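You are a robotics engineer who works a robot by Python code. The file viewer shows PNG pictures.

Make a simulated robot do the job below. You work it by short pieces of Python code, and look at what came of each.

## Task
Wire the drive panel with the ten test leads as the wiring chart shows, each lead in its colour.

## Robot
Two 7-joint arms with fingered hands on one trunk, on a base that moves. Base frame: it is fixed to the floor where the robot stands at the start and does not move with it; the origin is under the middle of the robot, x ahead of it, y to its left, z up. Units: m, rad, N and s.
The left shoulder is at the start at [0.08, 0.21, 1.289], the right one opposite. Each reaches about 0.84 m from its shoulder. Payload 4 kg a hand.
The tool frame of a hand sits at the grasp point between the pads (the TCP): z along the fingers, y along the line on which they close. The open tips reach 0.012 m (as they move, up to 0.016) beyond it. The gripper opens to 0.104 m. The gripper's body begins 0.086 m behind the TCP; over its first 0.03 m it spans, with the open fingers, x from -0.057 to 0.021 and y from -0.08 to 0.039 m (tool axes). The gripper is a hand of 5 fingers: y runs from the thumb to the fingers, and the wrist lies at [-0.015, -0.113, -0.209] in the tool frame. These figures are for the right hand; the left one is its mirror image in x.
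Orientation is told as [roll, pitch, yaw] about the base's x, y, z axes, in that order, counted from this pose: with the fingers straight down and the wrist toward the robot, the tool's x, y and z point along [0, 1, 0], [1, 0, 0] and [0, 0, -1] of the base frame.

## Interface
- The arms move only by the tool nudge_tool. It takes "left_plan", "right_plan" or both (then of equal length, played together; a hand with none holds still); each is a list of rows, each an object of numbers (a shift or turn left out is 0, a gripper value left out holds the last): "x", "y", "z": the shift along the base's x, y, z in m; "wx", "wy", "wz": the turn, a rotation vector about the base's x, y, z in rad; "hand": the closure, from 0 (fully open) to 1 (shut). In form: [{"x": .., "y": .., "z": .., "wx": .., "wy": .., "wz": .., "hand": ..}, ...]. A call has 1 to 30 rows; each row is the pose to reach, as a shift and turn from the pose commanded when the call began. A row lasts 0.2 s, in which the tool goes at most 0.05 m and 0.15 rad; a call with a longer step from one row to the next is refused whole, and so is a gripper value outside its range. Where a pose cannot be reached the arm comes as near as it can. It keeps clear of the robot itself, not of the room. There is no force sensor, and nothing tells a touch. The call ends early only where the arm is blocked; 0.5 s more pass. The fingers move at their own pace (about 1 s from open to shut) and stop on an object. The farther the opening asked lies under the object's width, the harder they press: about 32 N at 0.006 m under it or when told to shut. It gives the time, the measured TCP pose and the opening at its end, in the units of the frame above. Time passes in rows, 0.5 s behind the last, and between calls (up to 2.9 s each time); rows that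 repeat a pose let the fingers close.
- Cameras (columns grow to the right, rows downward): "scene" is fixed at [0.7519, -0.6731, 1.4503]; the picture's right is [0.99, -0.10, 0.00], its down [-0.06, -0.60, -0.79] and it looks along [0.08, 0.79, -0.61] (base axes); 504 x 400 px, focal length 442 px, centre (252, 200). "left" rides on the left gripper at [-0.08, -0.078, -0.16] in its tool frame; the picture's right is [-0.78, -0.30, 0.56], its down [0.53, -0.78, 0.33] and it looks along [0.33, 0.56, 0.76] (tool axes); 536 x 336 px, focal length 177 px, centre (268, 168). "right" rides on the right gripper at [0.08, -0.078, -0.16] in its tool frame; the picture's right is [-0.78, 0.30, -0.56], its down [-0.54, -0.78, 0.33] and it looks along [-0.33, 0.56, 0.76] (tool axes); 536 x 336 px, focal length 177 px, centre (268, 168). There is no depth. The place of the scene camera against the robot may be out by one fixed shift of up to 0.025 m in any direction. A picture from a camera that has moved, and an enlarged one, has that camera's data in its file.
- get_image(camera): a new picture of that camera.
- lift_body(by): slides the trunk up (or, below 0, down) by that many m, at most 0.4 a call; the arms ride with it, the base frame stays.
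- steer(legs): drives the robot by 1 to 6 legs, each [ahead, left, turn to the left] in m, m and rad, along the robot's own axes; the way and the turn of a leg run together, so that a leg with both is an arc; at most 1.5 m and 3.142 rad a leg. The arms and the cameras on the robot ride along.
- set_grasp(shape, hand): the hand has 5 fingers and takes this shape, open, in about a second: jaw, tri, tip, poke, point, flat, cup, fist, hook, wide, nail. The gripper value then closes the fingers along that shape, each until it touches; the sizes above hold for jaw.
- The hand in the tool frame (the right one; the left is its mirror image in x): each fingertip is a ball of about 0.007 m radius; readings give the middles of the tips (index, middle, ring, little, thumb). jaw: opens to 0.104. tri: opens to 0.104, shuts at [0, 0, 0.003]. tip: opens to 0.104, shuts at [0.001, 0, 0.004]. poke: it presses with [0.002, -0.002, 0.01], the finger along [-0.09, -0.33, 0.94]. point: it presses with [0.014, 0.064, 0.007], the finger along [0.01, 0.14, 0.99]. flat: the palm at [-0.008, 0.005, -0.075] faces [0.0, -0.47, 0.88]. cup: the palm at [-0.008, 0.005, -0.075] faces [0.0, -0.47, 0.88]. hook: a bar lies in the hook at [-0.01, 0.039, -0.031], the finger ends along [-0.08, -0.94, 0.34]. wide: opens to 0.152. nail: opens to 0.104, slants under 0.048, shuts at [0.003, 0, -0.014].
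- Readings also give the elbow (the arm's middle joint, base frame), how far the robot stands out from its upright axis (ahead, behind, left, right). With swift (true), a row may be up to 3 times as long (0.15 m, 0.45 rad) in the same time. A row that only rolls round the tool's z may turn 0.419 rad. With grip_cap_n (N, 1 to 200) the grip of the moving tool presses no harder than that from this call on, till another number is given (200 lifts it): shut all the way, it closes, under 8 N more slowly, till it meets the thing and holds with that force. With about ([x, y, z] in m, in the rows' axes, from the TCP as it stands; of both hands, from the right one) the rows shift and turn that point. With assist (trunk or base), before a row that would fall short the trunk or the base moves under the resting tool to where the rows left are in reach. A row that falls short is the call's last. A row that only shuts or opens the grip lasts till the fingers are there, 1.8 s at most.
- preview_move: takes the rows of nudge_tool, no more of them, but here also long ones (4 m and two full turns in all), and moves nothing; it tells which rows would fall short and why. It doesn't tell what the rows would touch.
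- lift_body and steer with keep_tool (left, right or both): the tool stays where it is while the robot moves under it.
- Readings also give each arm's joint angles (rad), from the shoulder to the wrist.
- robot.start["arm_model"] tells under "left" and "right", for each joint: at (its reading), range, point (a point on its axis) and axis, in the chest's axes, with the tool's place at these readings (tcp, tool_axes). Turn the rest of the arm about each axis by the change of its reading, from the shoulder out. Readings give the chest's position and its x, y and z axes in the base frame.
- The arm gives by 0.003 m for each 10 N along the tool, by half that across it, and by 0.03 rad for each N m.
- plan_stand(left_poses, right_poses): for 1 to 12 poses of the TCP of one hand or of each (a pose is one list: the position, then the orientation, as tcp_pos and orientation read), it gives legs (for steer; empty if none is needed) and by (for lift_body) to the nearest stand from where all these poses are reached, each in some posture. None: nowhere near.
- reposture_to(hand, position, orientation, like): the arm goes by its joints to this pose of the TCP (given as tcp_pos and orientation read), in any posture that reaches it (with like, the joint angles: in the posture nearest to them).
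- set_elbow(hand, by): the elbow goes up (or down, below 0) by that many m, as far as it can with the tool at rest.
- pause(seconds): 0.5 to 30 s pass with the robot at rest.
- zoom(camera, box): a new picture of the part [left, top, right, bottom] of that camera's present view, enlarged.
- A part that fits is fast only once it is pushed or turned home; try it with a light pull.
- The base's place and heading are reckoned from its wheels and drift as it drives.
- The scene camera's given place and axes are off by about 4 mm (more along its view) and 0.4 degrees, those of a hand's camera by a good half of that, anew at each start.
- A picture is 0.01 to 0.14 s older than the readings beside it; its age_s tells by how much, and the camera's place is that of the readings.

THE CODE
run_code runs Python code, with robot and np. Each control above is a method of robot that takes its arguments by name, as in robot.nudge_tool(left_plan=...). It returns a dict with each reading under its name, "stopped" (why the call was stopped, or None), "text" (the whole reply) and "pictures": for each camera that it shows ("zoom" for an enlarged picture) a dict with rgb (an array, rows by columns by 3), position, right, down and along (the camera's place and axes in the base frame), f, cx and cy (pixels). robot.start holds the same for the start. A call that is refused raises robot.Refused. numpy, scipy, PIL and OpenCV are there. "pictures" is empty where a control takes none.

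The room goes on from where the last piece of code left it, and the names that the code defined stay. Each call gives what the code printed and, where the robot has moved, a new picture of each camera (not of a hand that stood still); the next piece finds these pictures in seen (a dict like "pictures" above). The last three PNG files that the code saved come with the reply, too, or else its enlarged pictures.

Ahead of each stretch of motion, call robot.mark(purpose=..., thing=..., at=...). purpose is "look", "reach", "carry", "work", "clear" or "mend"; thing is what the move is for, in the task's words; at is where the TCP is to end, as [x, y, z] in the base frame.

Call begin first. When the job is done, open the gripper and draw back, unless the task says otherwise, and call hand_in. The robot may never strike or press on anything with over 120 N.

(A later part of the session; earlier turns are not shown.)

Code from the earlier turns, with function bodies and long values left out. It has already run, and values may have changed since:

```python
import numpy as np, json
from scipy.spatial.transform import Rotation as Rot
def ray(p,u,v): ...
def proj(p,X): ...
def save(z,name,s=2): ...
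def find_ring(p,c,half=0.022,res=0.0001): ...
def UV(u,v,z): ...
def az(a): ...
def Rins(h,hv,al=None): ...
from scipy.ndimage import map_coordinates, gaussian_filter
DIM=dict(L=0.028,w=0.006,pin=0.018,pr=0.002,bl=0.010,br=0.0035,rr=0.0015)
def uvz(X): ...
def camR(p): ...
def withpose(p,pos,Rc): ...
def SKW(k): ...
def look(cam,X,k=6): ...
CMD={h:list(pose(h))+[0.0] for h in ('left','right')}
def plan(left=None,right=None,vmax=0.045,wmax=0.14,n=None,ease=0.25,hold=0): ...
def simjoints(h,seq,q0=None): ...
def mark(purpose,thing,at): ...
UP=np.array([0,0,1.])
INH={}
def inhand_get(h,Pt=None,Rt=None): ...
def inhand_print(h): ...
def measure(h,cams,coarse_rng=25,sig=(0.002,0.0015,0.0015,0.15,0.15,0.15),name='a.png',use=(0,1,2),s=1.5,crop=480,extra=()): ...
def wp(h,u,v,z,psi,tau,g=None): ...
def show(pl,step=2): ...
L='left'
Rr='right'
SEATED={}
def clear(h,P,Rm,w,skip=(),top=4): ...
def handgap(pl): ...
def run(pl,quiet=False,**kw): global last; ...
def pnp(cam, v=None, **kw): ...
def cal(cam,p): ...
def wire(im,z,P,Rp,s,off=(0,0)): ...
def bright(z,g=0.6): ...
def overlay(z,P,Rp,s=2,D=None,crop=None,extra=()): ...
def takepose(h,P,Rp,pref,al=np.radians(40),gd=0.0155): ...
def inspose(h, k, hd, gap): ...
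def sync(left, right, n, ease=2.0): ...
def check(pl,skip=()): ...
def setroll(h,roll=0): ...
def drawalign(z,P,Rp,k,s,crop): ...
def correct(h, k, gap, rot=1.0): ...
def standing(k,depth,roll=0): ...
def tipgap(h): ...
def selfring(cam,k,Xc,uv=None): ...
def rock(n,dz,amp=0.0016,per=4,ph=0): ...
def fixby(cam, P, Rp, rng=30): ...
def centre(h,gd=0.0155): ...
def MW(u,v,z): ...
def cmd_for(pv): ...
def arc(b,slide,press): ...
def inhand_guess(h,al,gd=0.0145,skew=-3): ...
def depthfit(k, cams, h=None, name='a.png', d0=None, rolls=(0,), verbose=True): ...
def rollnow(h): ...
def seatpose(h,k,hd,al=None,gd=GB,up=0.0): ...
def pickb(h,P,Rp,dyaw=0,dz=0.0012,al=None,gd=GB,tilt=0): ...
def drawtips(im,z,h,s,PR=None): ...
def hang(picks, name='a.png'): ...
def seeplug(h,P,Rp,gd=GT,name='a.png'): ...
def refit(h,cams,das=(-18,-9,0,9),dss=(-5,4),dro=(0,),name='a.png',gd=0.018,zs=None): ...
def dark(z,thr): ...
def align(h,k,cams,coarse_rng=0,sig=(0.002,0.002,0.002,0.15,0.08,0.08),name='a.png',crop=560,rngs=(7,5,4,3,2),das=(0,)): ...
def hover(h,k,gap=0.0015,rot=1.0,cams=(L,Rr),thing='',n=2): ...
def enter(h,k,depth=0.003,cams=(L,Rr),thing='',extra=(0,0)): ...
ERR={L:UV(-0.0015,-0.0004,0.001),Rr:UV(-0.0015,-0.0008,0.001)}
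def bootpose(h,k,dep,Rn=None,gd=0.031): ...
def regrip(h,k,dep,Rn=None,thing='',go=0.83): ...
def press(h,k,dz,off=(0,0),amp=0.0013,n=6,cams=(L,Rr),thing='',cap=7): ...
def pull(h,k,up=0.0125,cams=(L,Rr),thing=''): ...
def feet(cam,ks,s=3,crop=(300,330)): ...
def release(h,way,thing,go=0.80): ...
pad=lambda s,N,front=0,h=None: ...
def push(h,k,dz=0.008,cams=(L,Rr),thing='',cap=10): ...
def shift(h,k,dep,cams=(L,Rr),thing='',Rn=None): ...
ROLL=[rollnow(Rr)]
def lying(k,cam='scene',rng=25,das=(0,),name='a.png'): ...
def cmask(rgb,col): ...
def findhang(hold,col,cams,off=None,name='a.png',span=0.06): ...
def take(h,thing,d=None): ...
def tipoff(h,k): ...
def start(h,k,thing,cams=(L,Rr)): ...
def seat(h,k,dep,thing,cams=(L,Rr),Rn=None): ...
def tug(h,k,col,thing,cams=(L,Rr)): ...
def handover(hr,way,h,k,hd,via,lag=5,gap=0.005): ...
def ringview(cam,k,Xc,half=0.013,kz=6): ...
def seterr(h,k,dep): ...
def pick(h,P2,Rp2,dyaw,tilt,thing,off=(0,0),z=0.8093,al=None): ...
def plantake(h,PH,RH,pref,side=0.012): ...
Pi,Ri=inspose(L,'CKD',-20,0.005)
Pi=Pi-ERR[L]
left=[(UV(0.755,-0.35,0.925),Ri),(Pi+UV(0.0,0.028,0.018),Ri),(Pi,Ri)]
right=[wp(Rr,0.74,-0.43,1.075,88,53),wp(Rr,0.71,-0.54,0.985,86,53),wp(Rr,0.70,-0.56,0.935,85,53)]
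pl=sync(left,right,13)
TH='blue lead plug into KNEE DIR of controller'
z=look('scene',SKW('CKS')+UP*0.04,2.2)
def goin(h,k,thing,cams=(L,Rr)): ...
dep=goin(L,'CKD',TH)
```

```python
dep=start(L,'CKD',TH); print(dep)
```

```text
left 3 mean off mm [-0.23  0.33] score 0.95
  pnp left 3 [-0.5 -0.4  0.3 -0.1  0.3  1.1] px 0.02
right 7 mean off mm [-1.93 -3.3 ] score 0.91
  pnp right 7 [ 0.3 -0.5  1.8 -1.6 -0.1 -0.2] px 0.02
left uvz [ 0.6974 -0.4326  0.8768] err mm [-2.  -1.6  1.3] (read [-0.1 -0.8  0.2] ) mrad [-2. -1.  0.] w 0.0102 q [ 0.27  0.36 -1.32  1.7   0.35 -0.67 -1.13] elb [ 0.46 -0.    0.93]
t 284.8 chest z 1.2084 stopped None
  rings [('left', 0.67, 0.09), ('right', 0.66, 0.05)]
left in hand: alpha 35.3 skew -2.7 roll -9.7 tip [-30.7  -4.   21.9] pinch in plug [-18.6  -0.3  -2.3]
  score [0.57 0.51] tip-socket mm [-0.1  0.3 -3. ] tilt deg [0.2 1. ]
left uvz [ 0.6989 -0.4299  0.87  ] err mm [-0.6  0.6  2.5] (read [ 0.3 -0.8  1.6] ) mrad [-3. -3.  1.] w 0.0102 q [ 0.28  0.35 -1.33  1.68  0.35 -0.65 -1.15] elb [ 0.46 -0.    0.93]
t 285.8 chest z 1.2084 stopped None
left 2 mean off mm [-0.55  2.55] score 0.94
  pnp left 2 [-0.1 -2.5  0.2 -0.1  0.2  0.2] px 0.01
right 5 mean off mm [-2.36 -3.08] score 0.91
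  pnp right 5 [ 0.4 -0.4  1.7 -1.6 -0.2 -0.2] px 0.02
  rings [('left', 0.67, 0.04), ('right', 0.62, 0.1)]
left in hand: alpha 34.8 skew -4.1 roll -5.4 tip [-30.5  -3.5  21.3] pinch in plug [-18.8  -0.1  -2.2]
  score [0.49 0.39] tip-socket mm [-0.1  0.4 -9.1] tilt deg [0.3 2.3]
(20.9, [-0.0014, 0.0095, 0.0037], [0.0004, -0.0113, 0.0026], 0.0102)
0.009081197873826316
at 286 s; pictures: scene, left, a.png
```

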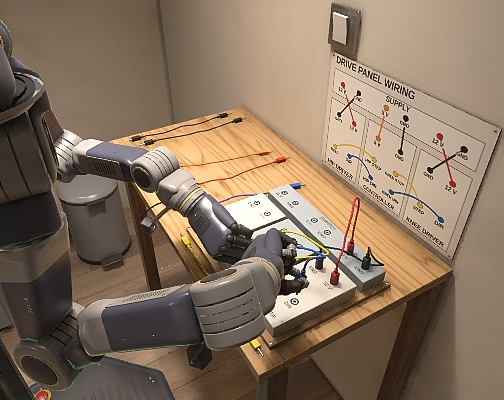

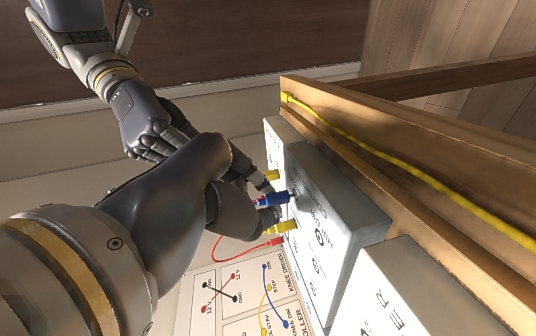

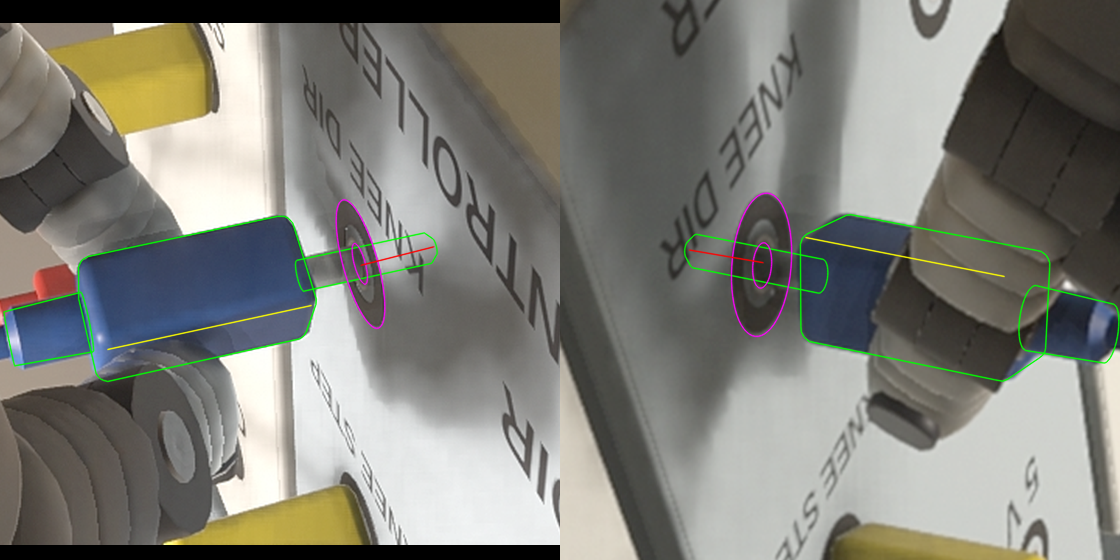

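```python
def finish(h,k,dep,col,thing,cams=(L,Rr),Rn=None):
    seterr(h,k,dep); d=seat(h,k,dep,thing,cams=cams,Rn=Rn)
    if d is not None and d>0.0156: d=tug(h,k,col,thing.replace(' into ',' in '),cams=cams); print('HELD' if k in SEATED else 'CAME UP')
    else: print('NOT HOME')
    return d
dep=finish(L,'CKD',dep,'blue',TH)
```

```text
ERR [-1.8  0.   1.2]
left uvz [ 0.6945 -0.4313  0.8854] err mm [-2.4 -0.2  3. ] (read [-0.9 -0.4  0.9] ) mrad [-3.  0. -1.] w 0.0 q [ 0.26  0.36 -1.31  1.72  0.34 -0.7  -1.12] elb [ 0.46 -0.    0.93]
t 289.4 chest z 1.2084 stopped None
left 5 mean off mm [3.4  0.88] score 0.94
  pnp left 5 [-0.4 -1.4 -0.9  0.7 -0.   0.1] px 0.02
right 7 mean off mm [-1.81 -3.14] score 0.9
  pnp right 6 [ 0.4 -0.3  1.6 -1.5 -0.1 -0.2] px 0.02
(17.1, [-0.0013, 0.0051, 0.0037], [0.0004, -0.0119, 0.0039], 0.0)
  depth mm 9.1 lateral [ 0.6 -0.1] tilt [-2.1  0.7] face az 63 score 0.32
left in hand: alpha 33.3 skew -1.6 roll -6.9 tip [-39.7  -5.4  32.9] pinch in plug [-32.5  -1.   -2.7]
  boot grip: gap 17.1 fore/aft mm 3.3 up mm -1.8
CHECK THE GRIP
NOT HOME
at 289 s; pictures: scene, left, a.png
```

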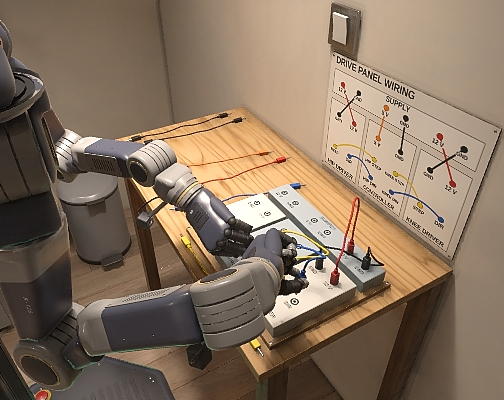

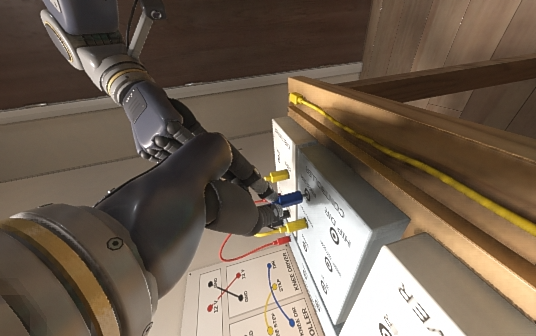

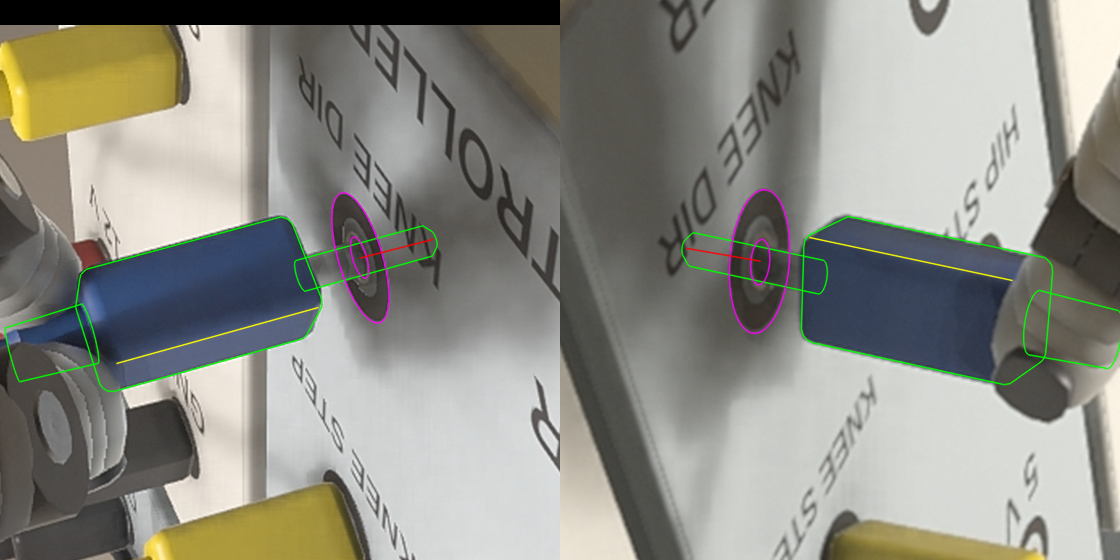

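```python
def bootpose(h,k,dep,Rn=None,gd=0.0305):
    Rn=CMD[h][1] if Rn is None else Rn; s=1 if h=='right' else -1
    return SKW(k)+UP*(DIM['pin']-dep+gd)-Rn@np.array([0.001*s,-0.002,0.0036])-ERR[h],Rn
def seterr(h,k,dep):
    ERR[h]=ERR[h]*[1,1,0]+UV(-0.0004,0.001,0.002 if h==L else 0.001); print('  ERR',np.round(1000*uvz(ERR[h]),1))
def bootcheck(h,k,cams=(L,Rr)):
    d,P,Rp=depthfit(k,[h]+[c for c in cams if c!=h],h,rolls=(ROLL[0],)); inhand_print(h); return d
def drive(h,k,d,thing,cams=(L,Rr),lim=0.0025):
    P,Rp=inhand_get(h); c=centre(h,0.031); Rt=CMD[h][1]; y=Rt[:,1]*[1,1,0]; y/=np.linalg.norm(y); hv=np.cross(UP,y)
    gap=tipgap(h)[0]; print('  boot grip: gap',gap,'fore/aft mm',round(1000*c@hv,1),'up mm',round(1000*c[2],1))
    if not (15<gap<20.5 and abs(c@hv)<lim and d>0.006): print('CHECK THE GRIP'); return None
    o=uvz(Rp[:,0]*[1,1,0]*0.035-y*0.0009)
    return press(h,k,0.0159-d+0.0108+max(-c[2],-0.001)*0.5,off=o[:2],n=7,cams=cams,thing=thing)
def seat(h,k,dep,thing,cams=(L,Rr),Rn=None):
    return drive(h,k,shift(h,k,dep,cams=cams,thing=thing,Rn=Rn),thing,cams)
P0,R0_,g=CMD[L]; Pn=P0+az(-20)*0.002-UP*0.001
mark('mend',TH,Pn)
run({L:[(P0,R0_,0.87),(Pn,R0_,0.87),(Pn,R0_,1.0),(Pn,R0_,1.0),(Pn,R0_,1.0)]},grip_cap_n=7); pnp(L); pnp(Rr)
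d=bootcheck(L,'CKD'); dep=drive(L,'CKD',d,TH)
```

```text
left uvz [ 0.6964 -0.431   0.8837] err mm [-2.4  0.8  2.3] (read [-0.8  0.3  1.3] ) mrad [-2.  0. -1.] w 0.0009 q [ 0.25  0.37 -1.31  1.71  0.34 -0.69 -1.12] elb [ 0.47 -0.01  0.93]
t 292.1 chest z 1.2084 stopped None
left 5 mean off mm [0.98 2.2 ] score 0.94
  pnp left 5 [ 0.5 -2.4 -0.4 -0.5 -0.1  0.1] px 0.01
right 7 mean off mm [-1.9  -3.23] score 0.91
  pnp right 7 [ 0.4 -0.4  1.7 -1.6 -0.1 -0. ] px 0.02
  depth mm 9.1 lateral [-0.1 -0.5] tilt [0.4 2.4] face az 65 score 0.39
left in hand: alpha 35.0 skew -4.1 roll -4.7 tip [-40.1  -5.5  30.1] pinch in plug [-31.4  -0.8   0.6]
  boot grip: gap 17.2 fore/aft mm -0.6 up mm -0.5
left uvz [ 0.697  -0.4321  0.8747] err mm [-2.3 -2.6 11.2] (read [-1.4 -1.6  9.6] ) mrad [-12. -18.  -3.] w 0.0 q [ 0.3   0.34 -1.34  1.69  0.36 -0.63 -1.17] elb [0.46 0.   0.93]
t 293.8 chest z 1.2105 stopped None
left 2 mean off mm [ 2.5 -0.3] score 0.94
  pnp left 2 [-1.4  0.2 -0.3  0.2 -0.6  1.5] px 0.03
right 4 mean off mm [-1.1   0.55] score 0.94
  pnp right 4 [ 1.1 -0.2 -0.  -0.8 -0.8 -0.1] px 0.01
  depth mm 15.8 lateral [ 0.  -0.2] tilt [0.3 1.2] face az 67 score 0.60
left in hand: alpha 34.3 skew -3.6 roll -2.7 tip [-38.3  -4.   29. ] pinch in plug [-30.   -0.7   1.2]
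(17.8, [-0.001, 0.0083, 0.0055], [0.002, -0.009, 0.0024], 0.0)
at 294 s; pictures: scene, left, a.png
```

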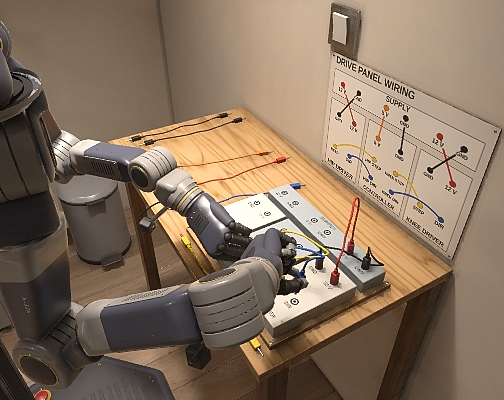

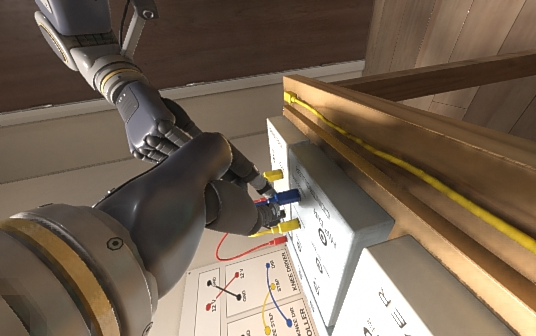

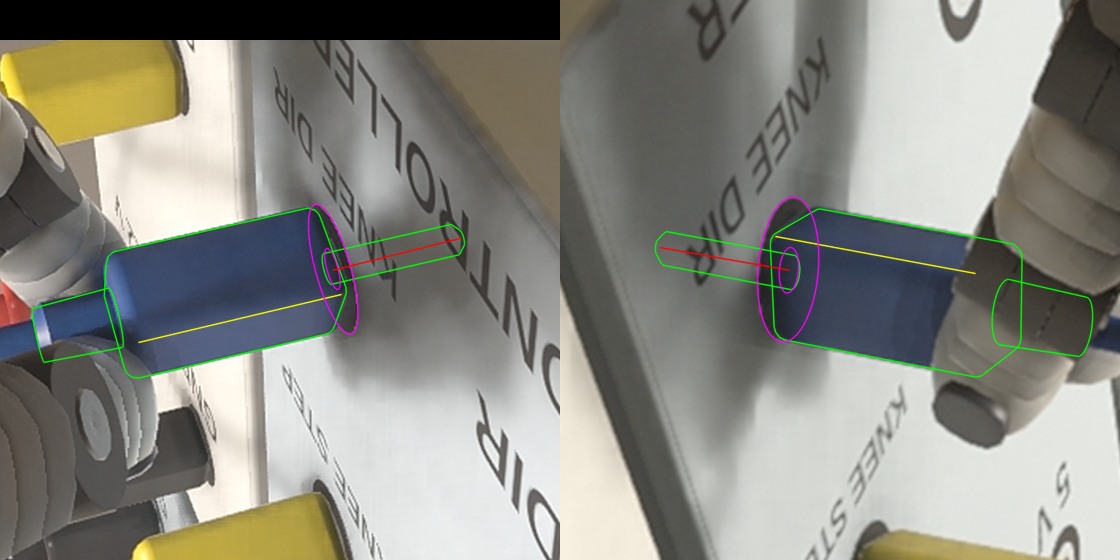

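```python
dep=tug(L,'CKD','blue','blue plug in KNEE DIR')
inhand_guess(Rr,32,0.019,0); INH[Rr]=(INH[Rr][0]+[-0.0015,0.001,0.002],INH[Rr][1]); refit(Rr,[Rr,L],das=(-12,-4,4,12),dss=(-4,3),name='b.png'); print(tipgap(Rr))
for hd in (0,8,16,24):
    Pi,Ri=inspose(Rr,'KD',hd,0.004); pl=plan(right=[(Pi,Ri),(Pi-UP*0.013,Ri)]); J=simjoints(Rr,pl[Rr])
    print(hd,uvz(Pi),clear(Rr,Pi-UP*0.013,Ri,0.006,top=2),clear(Rr,Pi-UP*0.012,Ri,0.018,top=1),J[-1].round(2))
```

```text
left uvz [ 0.6971 -0.4285  0.877 ] err mm [-2.2  1.   0.1] (read [ 0.5  0.5 -1.6] ) mrad [-1. -1. -1.] w 0.0 q [ 0.28  0.36 -1.32  1.7   0.36 -0.67 -1.14] elb [ 0.46 -0.    0.93]
t 294.7 chest z 1.2081 stopped None
left 3 mean off mm [0.17 1.9 ] score 0.94
  pnp left 3 [ 0.4 -1.8  0.1 -1.2  2.6  0.2] px 0.04
right 6 mean off mm [-2.25 -0.97] score 0.93
  pnp right 6 [ 1.  -1.4  0.9 -0.  -0.9 -0.8] px 0.02
  depth mm 15.7 lateral [-0.1 -0.1] tilt [-0.3  0.2] face az 67 score 0.81
left in hand: alpha 35.2 skew -1.8 roll -2.6 tip [-40.3  -2.1  30.7] pinch in plug [-31.4   0.2   0.9]
(16.2, [-0.0016, 0.0072, 0.0048], [-0.0002, -0.0088, 0.003], 0.0)
  scores [0.37, 0.36, 0.36, 0.34, 0.31, 0.26, 0.25, 0.22]
right in hand: alpha 17.1 skew -3.5 roll 8.0 tip [34.2 -2.7 18.2] pinch in plug [-19.7   0.3  -3.8]
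(24.0, [0.0015, 0.0113, 0.0045], [0.0005, -0.0127, 0.0034], 0.0074)
0 [ 0.7077 -0.5382  0.8842] [(10.7, 'KS', 'index mid'), (10.7, 'KS', 'index tip')] [(8.7, 'KS', 'index mid')] [ 0.95 -0.14 -0.02  1.73  1.37 -1.62 -2.9   0.    0.1 ]
8 [ 0.7077 -0.5392  0.8842] [(14.8, 'KS', 'index tip'), (14.9, 'KS', 'index mid')] [(11.8, 'KS', 'index tip')] [ 0.95 -0.03 -0.02  1.64  1.37 -1.77 -2.91  0.    0.09]
16 [ 0.7079 -0.5402  0.8842] [(18.2, 'KS', 'index tip'), (18.4, 'blocks', 'thumb tip')] [(15.1, 'KS', 'index tip')] [ 1.05  0.08 -0.14  1.54  1.38 -1.88 -2.93  0.    0.07]
24 [ 0.7082 -0.5412  0.8842] [(18.4, 'blocks', 'thumb tip'), (20.9, 'KS', 'index tip')] [(17.3, 'KS', 'index tip')] [ 1.1   0.19 -0.25  1.42  1.41 -1.97 -2.96  0.    0.04]
at 295 s; pictures: scene, a.png, b.png
```

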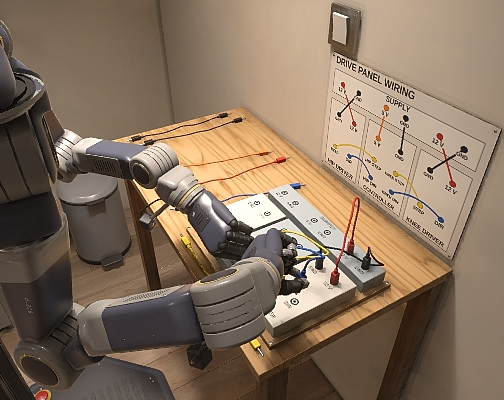

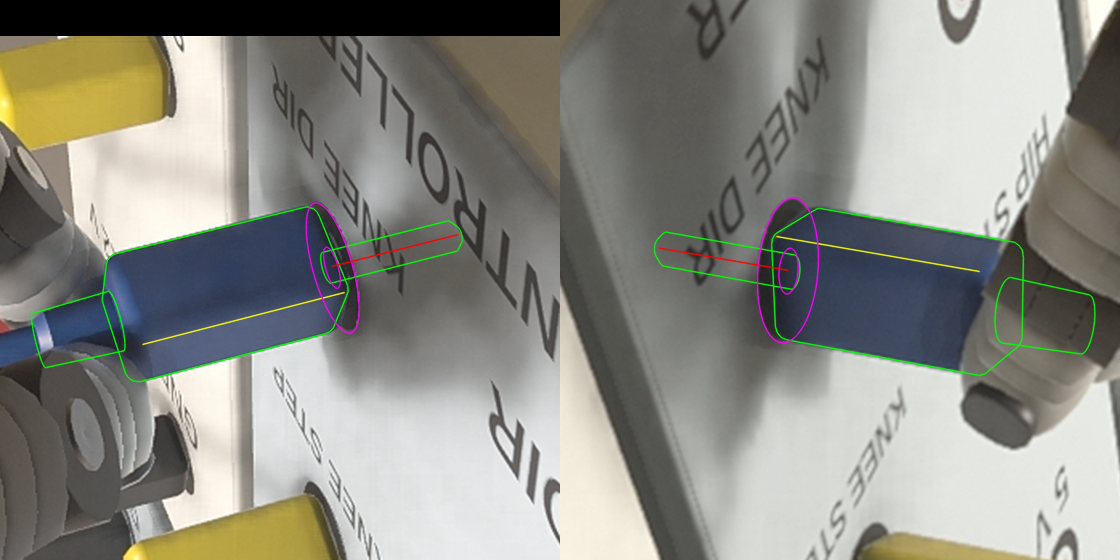

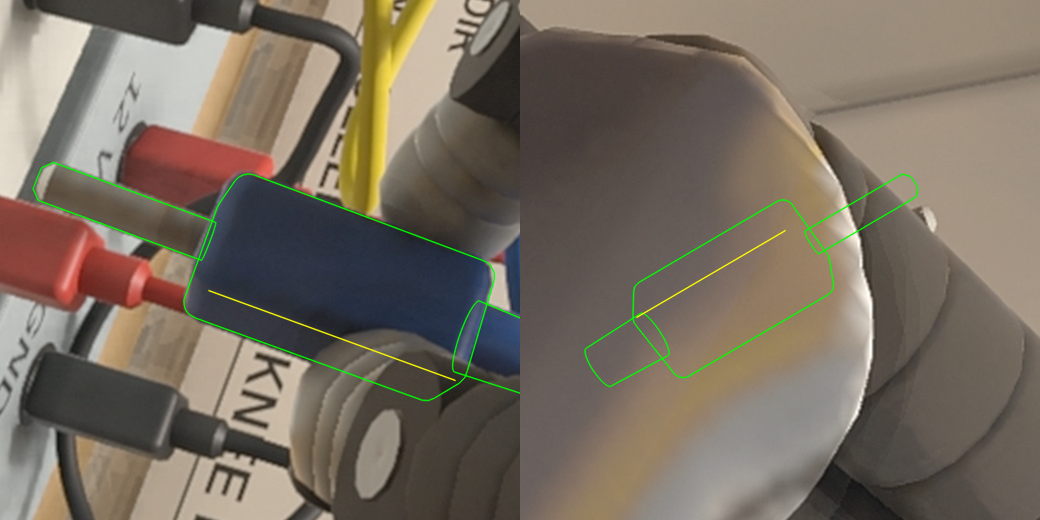

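```python
inhand_guess(Rr,26,0.0195,0); INH[Rr]=(INH[Rr][0]+[-0.0015,0.001,0.003],INH[Rr][1]); setroll(Rr,6)
zs=measure(Rr,[Rr],coarse_rng=15,sig=(0.001,0.001,0.001,0.15,0.04,0.04),name='c.png')
ERR[Rr]=UV(-0.0026,0.0,0.0007)
pl,Pi=handover(L,[wp(L,0.665,-0.40,0.925,-113,53,0.76),wp(L,0.665,-0.375,0.935,-115,53,0.76)],Rr,'KD',6,[UV(0,-0.012,0.018)],lag=3,gap=0.006); check(pl,skip=('CKD',))
```

```text
right in hand: alpha 23.6 skew -0.8 roll 7.3 tip [33.1 -1.2 21.6] pinch in plug [-20.2   0.4  -3.2]
  rms 0.89 pin dir [-0.2332  0.0035 -0.9724] tip [ 0.6951 -0.5646  0.8974]
left min margin 0.55 max err 0.0 max dq 0.13
right min margin 0.24 max err 0.0 max dq 0.17
hand gap 0.06
left tightest ((23.5, 'blocks', 'thumb tip'), 0)
right tightest ((15.6, 'KS', 'index mid'), 7)
tcp dist [0.143 0.143 0.173 0.18 ]
left max step 0.032 0.044
right max step 0.019 0.106
['every row is in reach']
at 295 s; pictures: scene, c.png
```

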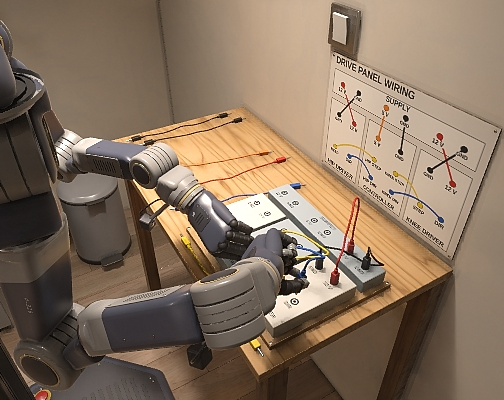

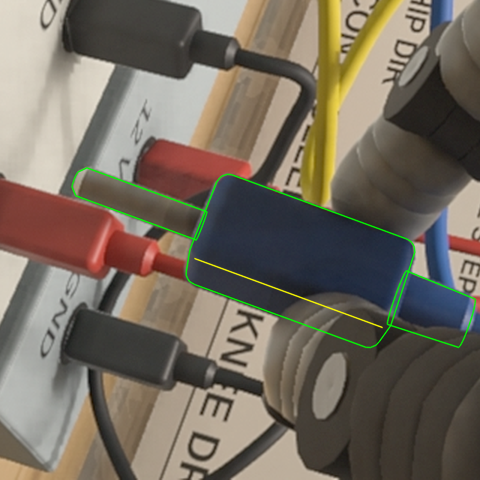

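```python
TH='blue lead plug into DIR of knee driver'
mark('carry',TH,Pi)
run(pl,grip_cap_n=7); pnp(L); pnp(Rr); print(tipgap(Rr))
zs=align(Rr,'KD',[Rr,L],coarse_rng=25,das=(-7,0,7))
z=look('scene',SKW('KD')+UV(0.04,0.03,0.03),2.2); save(z,'b.png',1.5)
```

```text
left uvz [ 0.6633 -0.375   0.9366] err mm [-1.7  0.   1.6] (read [0.7 1.6 0.4] ) mrad [-5. -3. -2.] w 0.0217 q [ 0.62  0.33 -1.47  2.02  0.56 -0.96 -1.34] elb [0.44 0.02 0.92]
right uvz [ 0.7084 -0.5391  0.8876] err mm [-2.7 -0.6  1.3] (read [-0.1 -0.7  0.8] ) mrad [-2.  1.  3.] w 0.0073 q [ 1.62 -0.03 -0.71  1.78  1.26 -1.76 -2.74] elb [ 0.36 -0.44  0.91]
t 297.3 chest z 1.2083 stopped None
left 11 mean off mm [1.02 0.05] score 0.95
  pnp left 10 [-0.4 -0.1 -0.4  0.4 -0.5 -0.5] px 0.01
  pnp right 0 [0. 0. 0. 0. 0. 0.] px None
(24.0, [0.0015, 0.0113, 0.0045], [0.0005, -0.0127, 0.0034], 0.0073)
  rings [('right', 0.66, 0.73), ('left', 0.76, 0.05)]
right in hand: alpha 25.6 skew -0.3 roll 7.4 tip [31.6 -1.3 23.7] pinch in plug [-19.8   1.   -4.5]
  score [0.53 0.66] tip-socket mm [ 2.4 -0.4  7. ] tilt deg [1.8 0.7]
at 298 s; pictures: scene, right, left, a.png, b.png
```

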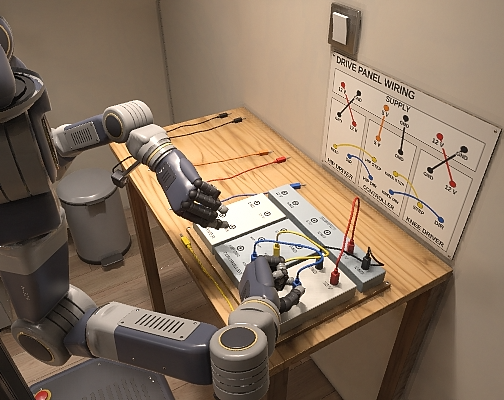

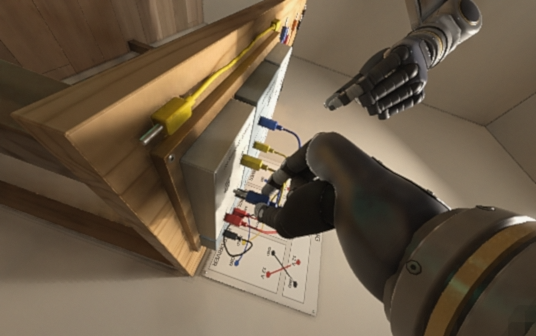

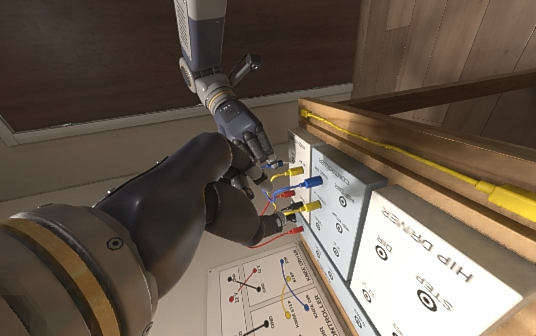

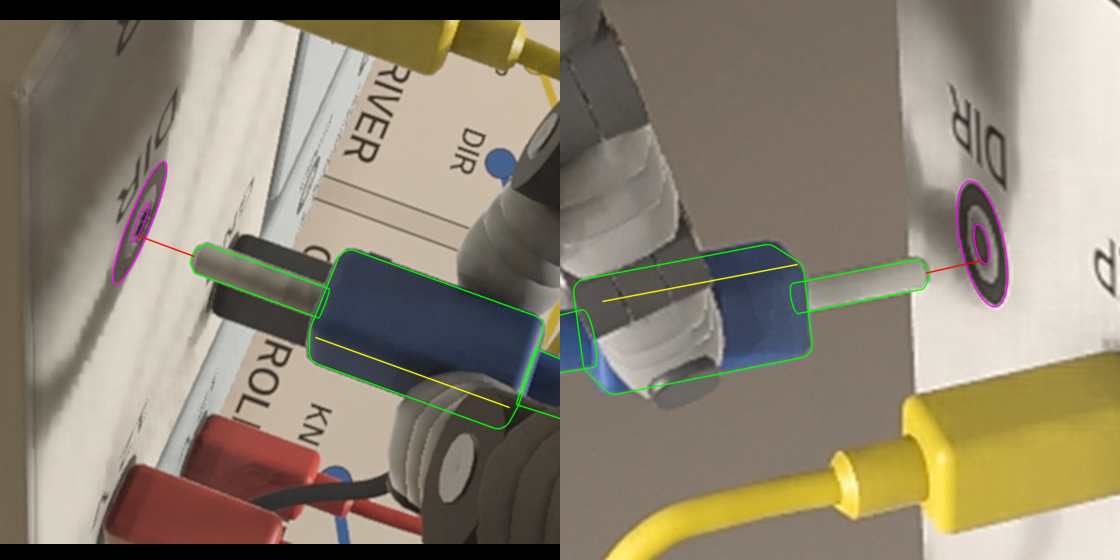

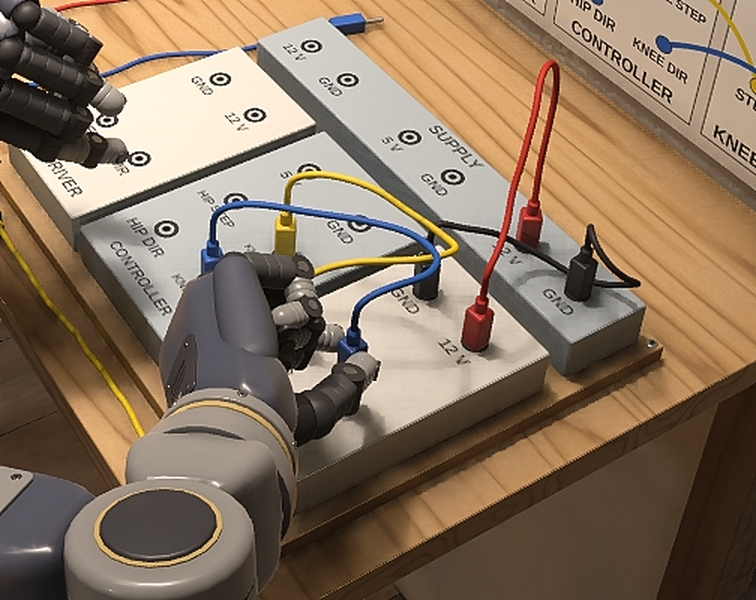

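```python
zs=hover(Rr,'KD',thing=TH,gap=0.002)
```

```text
left 10 mean off mm [0.04 0.01] score 0.96
  pnp left 10 [-0.4 -0.1 -0.4  0.4 -0.5 -0.7] px 0.02
  pnp right 0 [0. 0. 0. 0. 0. 0.] px None
right uvz [ 0.7073 -0.5391  0.881 ] err mm [-2.6 -1.4 -0.5] (read [-0.9 -2.2 -0.2] ) mrad [-2. -4.  4.] w 0.0073 q [ 1.61 -0.03 -0.71  1.78  1.23 -1.76 -2.73] elb [ 0.36 -0.44  0.91]
t 298.7 chest z 1.2083 stopped None
  rings [('right', 0.27, nan), ('left', 0.69, 0.14)]
right in hand: alpha 26.1 skew -0.4 roll 7.4 tip [31.6 -0.6 24.1] pinch in plug [-20.1   0.2  -4.6]
  score [0.61 0.51] tip-socket mm [ 0.6 -0.2  0.1] tilt deg [ 0.8 -0.2]
at 299 s; pictures: scene, right, a.png
```

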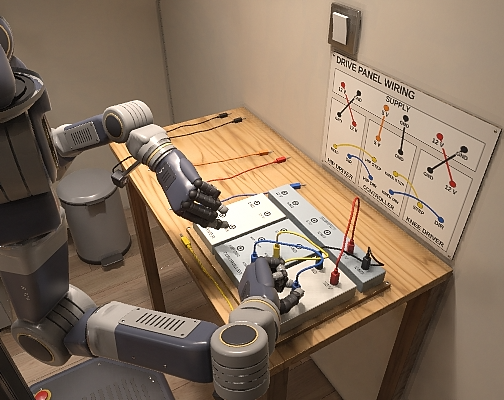

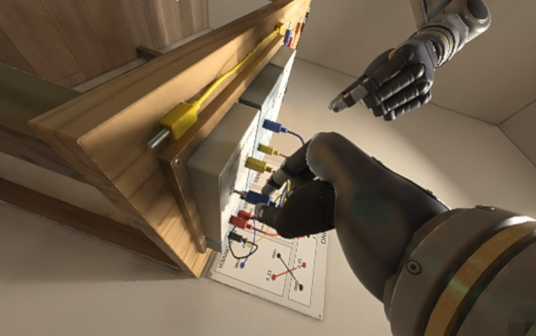

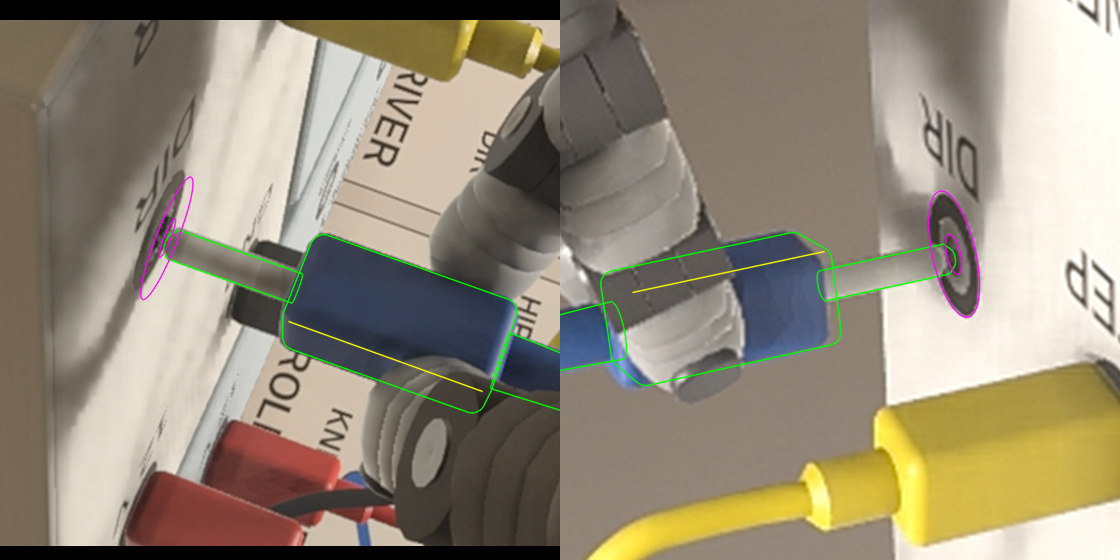

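```python
def ringedge(z,k,Ro=0.0075,rng=0.0035,plug=None):
    X=SKW(k); a=np.linspace(0,2*np.pi,72,endpoint=False); C=X+Ro*np.stack([np.cos(a),np.sin(a),0*a],1); q=proj(z,C); t=np.roll(q,-1,0)-np.roll(q,1,0); t/=np.linalg.norm(t,axis=1)[:,None]; n=np.stack([t[:,1],-t[:,0]],1)
    c=proj(z,X); n*=np.sign(((q-c)*n).sum(1))[:,None]; px=z['f']/((X-z['position'])@z['along'])/1000
    up=proj(z,X+UP*0.01)-c; up/=np.linalg.norm(up); side=np.array([-up[1],up[0]]); w=np.ones(len(q))
    w[((q-c)@up>0)&(np.abs((q-c)@side)<(0.0035 if plug is None else plug)*1000*px)]=0
    G=gaussian_filter(np.log(z['rgb'].astype(float).mean(-1)+10),0.6); r=rng*1000*px; sh=np.arange(-r,r,0.5); A,B=np.meshgrid(sh,sh); sc=np.zeros(A.shape)
    for qi,ni,wi in zip(q,n,w):
        if wi:
            f=lambda d: map_coordinates(G,[qi[1]-0.5+B+d*ni[1],qi[0]-0.5+A+d*ni[0]],order=1,mode='nearest'); sc+=np.clip(f(1.3)-f(-1.3),-0.35,0.35)
    sc/=w.sum()*0.35; j,i=np.unravel_index(sc.argmax(),sc.shape); return c+[sh[i],sh[j]],float(sc.max())
def ringview(cam,k,Xc,half=0.013,kz=6):
    z=look(cam,Xc,kz); X=SKW(k); Xf,sc,_=find_ring(z,X,half=half); sh=np.nan
    b=(X-z['position']); dist=np.linalg.norm(b); b/=dist; a=(Xf-z['position']); a/=np.linalg.norm(a)
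    if sc<0.62 or np.linalg.norm(np.cross(a,b))*dist>0.0035:
        uv,s2=ringedge(z,k); a=ray(z,uv[0],uv[1])[1]; sc=-s2
        if s2<0.55: return z,sc,sh
    z=withpose(z,z['position'],Rot.from_rotvec(np.cross(a,b)).as_matrix()@camR(z)); sh=np.linalg.norm(np.cross(a,b))*dist
    return z,sc,sh
zs=align(Rr,'KD',[Rr,L],coarse_rng=12)
```

```text
  rings [('right', -0.96, 1.42), ('left', 0.69, 0.14)]
right in hand: alpha 26.2 skew -0.4 roll 6.9 tip [30.4 -1.1 23.8] pinch in plug [-18.8   0.8  -4.8]
  score [0.61 0.63] tip-socket mm [ 0.9 -0.8  1.4] tilt deg [ 0.9 -0.1]
at 299 s; pictures: a.png
```

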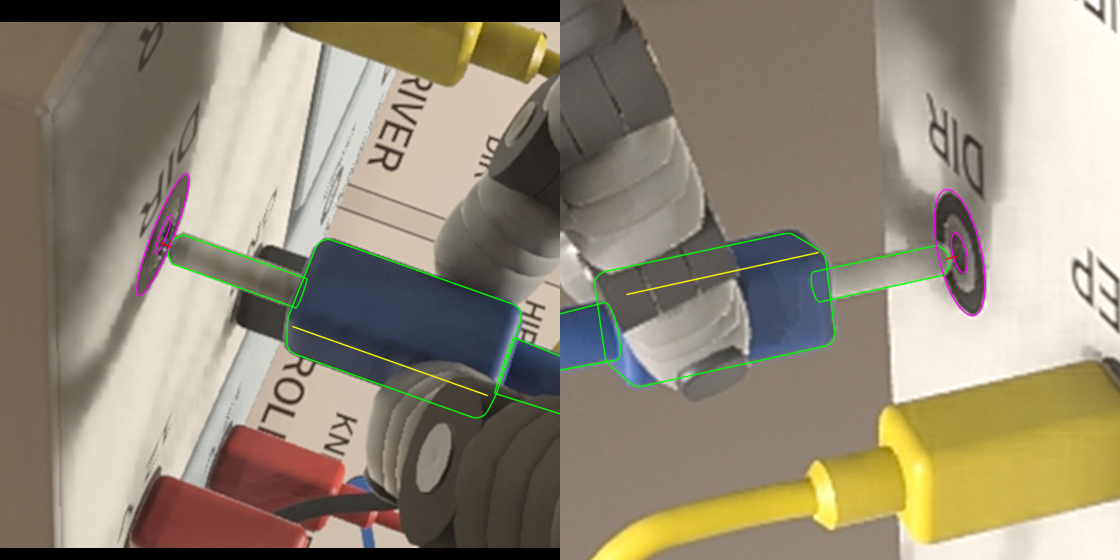

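```python
WIDE=[None]
def ringview(cam,k,Xc,half=0.013,kz=6):
    z=look(cam,Xc,kz); X=SKW(k); Xf,sc,_=find_ring(z,X,half=half); sh=np.nan
    b=(X-z['position']); dist=np.linalg.norm(b); b/=dist; a=(Xf-z['position']); a/=np.linalg.norm(a)
    if sc<0.62 or np.linalg.norm(np.cross(a,b))*dist>0.0035:
        uv,s2=ringedge(z,k,plug=WIDE[0]); a=ray(z,uv[0],uv[1])[1]; sc=-s2
        if s2<0.7: return z,sc,sh
    z=withpose(z,z['position'],Rot.from_rotvec(np.cross(a,b)).as_matrix()@camR(z)); sh=np.linalg.norm(np.cross(a,b))*dist
    return z,sc,sh
_depthfit=depthfit
def depthfit(*a,**kw):
    WIDE[0]=0.007
    try: return _depthfit(*a,**kw)
    finally: WIDE[0]=None
dep=start(Rr,'KD',TH); print(dep)
```

```text
left 10 mean off mm [0. 0.] score 0.97
  pnp left 10 [-0.4 -0.1 -0.4  0.3 -0.4 -0.7] px 0.0
  pnp right 0 [0. 0. 0. 0. 0. 0.] px None
right uvz [ 0.705  -0.5366  0.8779] err mm [-4.   0.4  1.2] (read [-0.8  0.   0.4] ) mrad [-1. -4.  4.] w 0.0073 q [ 1.62 -0.04 -0.7   1.78  1.22 -1.77 -2.75] elb [ 0.36 -0.44  0.91]
t 299.8 chest z 1.2083 stopped None
  rings [('right', -0.95, 2.32), ('left', 0.67, 0.07)]
right in hand: alpha 27.1 skew -1.3 roll 5.9 tip [30.6 -3.2 25.5] pinch in plug [-19.9   2.3  -5.4]
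  score [0.61 0.59] tip-socket mm [ 0.2 -0.1 -2.7] tilt deg [ 1.9 -0.9]
right uvz [ 0.7069 -0.5379  0.8697] err mm [-3.1 -0.5  1. ] (read [-1.8 -1.2  1.1] ) mrad [-2. -6.  4.] w 0.0073 q [ 1.61 -0.05 -0.7   1.75  1.21 -1.76 -2.77] elb [ 0.36 -0.44  0.91]
t 301.1 chest z 1.21 stopped None
left 10 mean off mm [0.94 0.08] score 0.97
  pnp left 10 [-0.3 -0.1 -0.5  0.3 -0.6 -0.6] px 0.02
  pnp right 0 [0. 0. 0. 0. 0. 0.] px None
  rings [('right', -0.88, 1.34), ('left', 0.65, 0.08)]
right in hand: alpha 25.8 skew -1.2 roll 5.9 tip [29.4 -1.6 22.9] pinch in plug [-17.5   1.9  -4.4]
  score [0.5  0.43] tip-socket mm [ 0.2 -0.1 -8.7] tilt deg [ 0.6 -1.1]
(21.6, [0.0015, 0.0113, 0.0045], [0.0005, -0.0103, 0.0036], 0.0073)
0.008664431187487664
at 301 s; pictures: scene, right, a.png
```

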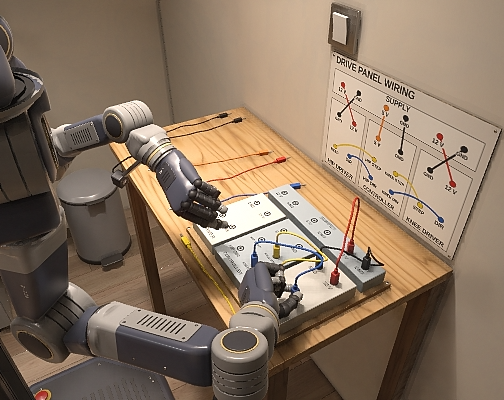

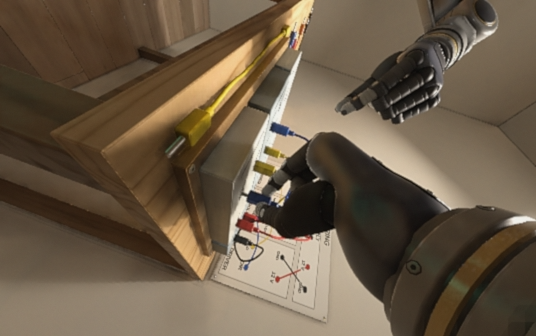

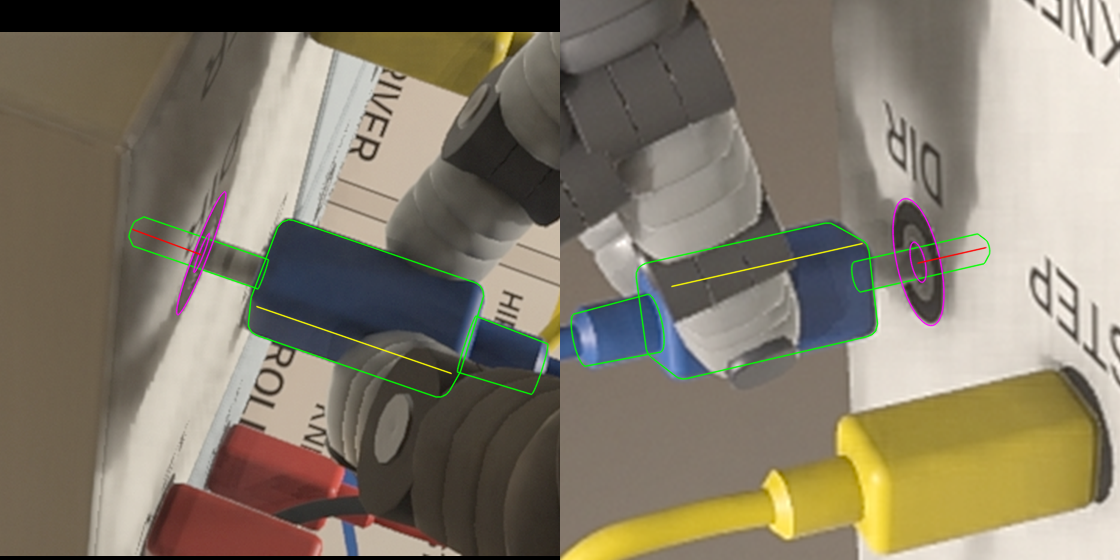

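```python
ERR[Rr]=UV(-0.0022,-0.0005,0)
dep=finish(Rr,'KD',dep,'blue',TH,Rn=Rins(Rr,az(8),np.radians(38)))
```

```text
ERR [-2.6  0.5  1. ]
right uvz [ 0.7125 -0.5367  0.8842] err mm [-2.6  0.6  2. ] (read [-0.8  0.5  1.9] ) mrad [-0. -2. -0.] w 0.0042 q [ 1.5   0.13 -0.78  1.8   1.18 -1.75 -2.43] elb [ 0.36 -0.49  0.91]
t 303.8 chest z 1.21 stopped None
left 10 mean off mm [0.83 0.1 ] score 0.97
  pnp left 10 [-0.3 -0.1 -0.4  0.3 -0.8 -0.7] px 0.02
right 1 mean off mm [-0.6  0.2] score 0.92
  pnp right 1 [ 0.6 -0.1 -0.  -0.  -0.1 -0.3] px 0.0
(16.4, [0.002, 0.006, 0.0041], [0.0005, -0.0103, 0.0036], 0.0042)
  depth mm 8.9 lateral [ 0.8 -0.1] tilt [-2.   0.9] face az 12 score 0.29
right in hand: alpha 36.0 skew 1.2 roll 4.5 tip [39.  -1.6 33. ] pinch in plug [-31.4   0.6  -1.3]
  boot grip: gap 16.4 fore/aft mm -1.5 up mm -1.2
right uvz [ 0.7092 -0.5363  0.8691] err mm [-4.8  1.4  5.3] (read [-2.4  1.3  5. ] ) mrad [ 3. -7. -0.] w 0.0021 q [ 1.51  0.1  -0.77  1.77  1.16 -1.75 -2.49] elb [ 0.36 -0.48  0.91]
t 305.6 chest z 1.2095 stopped None
left 10 mean off mm [0.7  2.31] score 0.97
  pnp left 10 [-0.7 -2.1 -0.1 -0.7 -0.9 -0.8] px 0.02
  pnp right 0 [0. 0. 0. 0. 0. 0.] px None
  depth mm 15.9 lateral [ 0.6 -0.1] tilt [-1.3 -0.4] face az 16 score 0.47
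right in hand: alpha 36.2 skew -0.2 roll 7.7 tip [30.6 -3.2 30.7] pinch in plug [-25.5   2.6  -2.4]
(20.5, [0.0016, 0.0089, 0.0051], [-0.0046, -0.0105, 0.0024], 0.0021)
right uvz [ 0.7105 -0.538   0.8724] err mm [-3.5 -0.3  0.8] (read [-1.7  0.5 -0.2] ) mrad [-1.  2.  1.] w 0.0012 q [ 1.5   0.11 -0.77  1.78  1.16 -1.75 -2.47] elb [ 0.36 -0.49  0.91]
t 306.5 chest z 1.2081 stopped None
left 10 mean off mm [1.63 1.75] score 0.96
  pnp left 10 [ 0.6 -1.9 -0.9 -1.1 -0.1  1.3] px 0.02
  pnp right 0 [0. 0. 0. 0. 0. 0.] px None
  depth mm 15.8 lateral [ 0.7 -0.2] tilt [-1.6  0.3] face az 16 score 0.37
right in hand: alpha 36.6 skew 0.5 roll 8.2 tip [33.5 -1.3 32.1] pinch in plug [-27.8   1.3  -2.1]
(19.9, [0.0016, 0.0089, 0.0051], [-0.0027, -0.0104, 0.003], 0.0012)
HELD
at 306 s; pictures: scene, right, a.png
```

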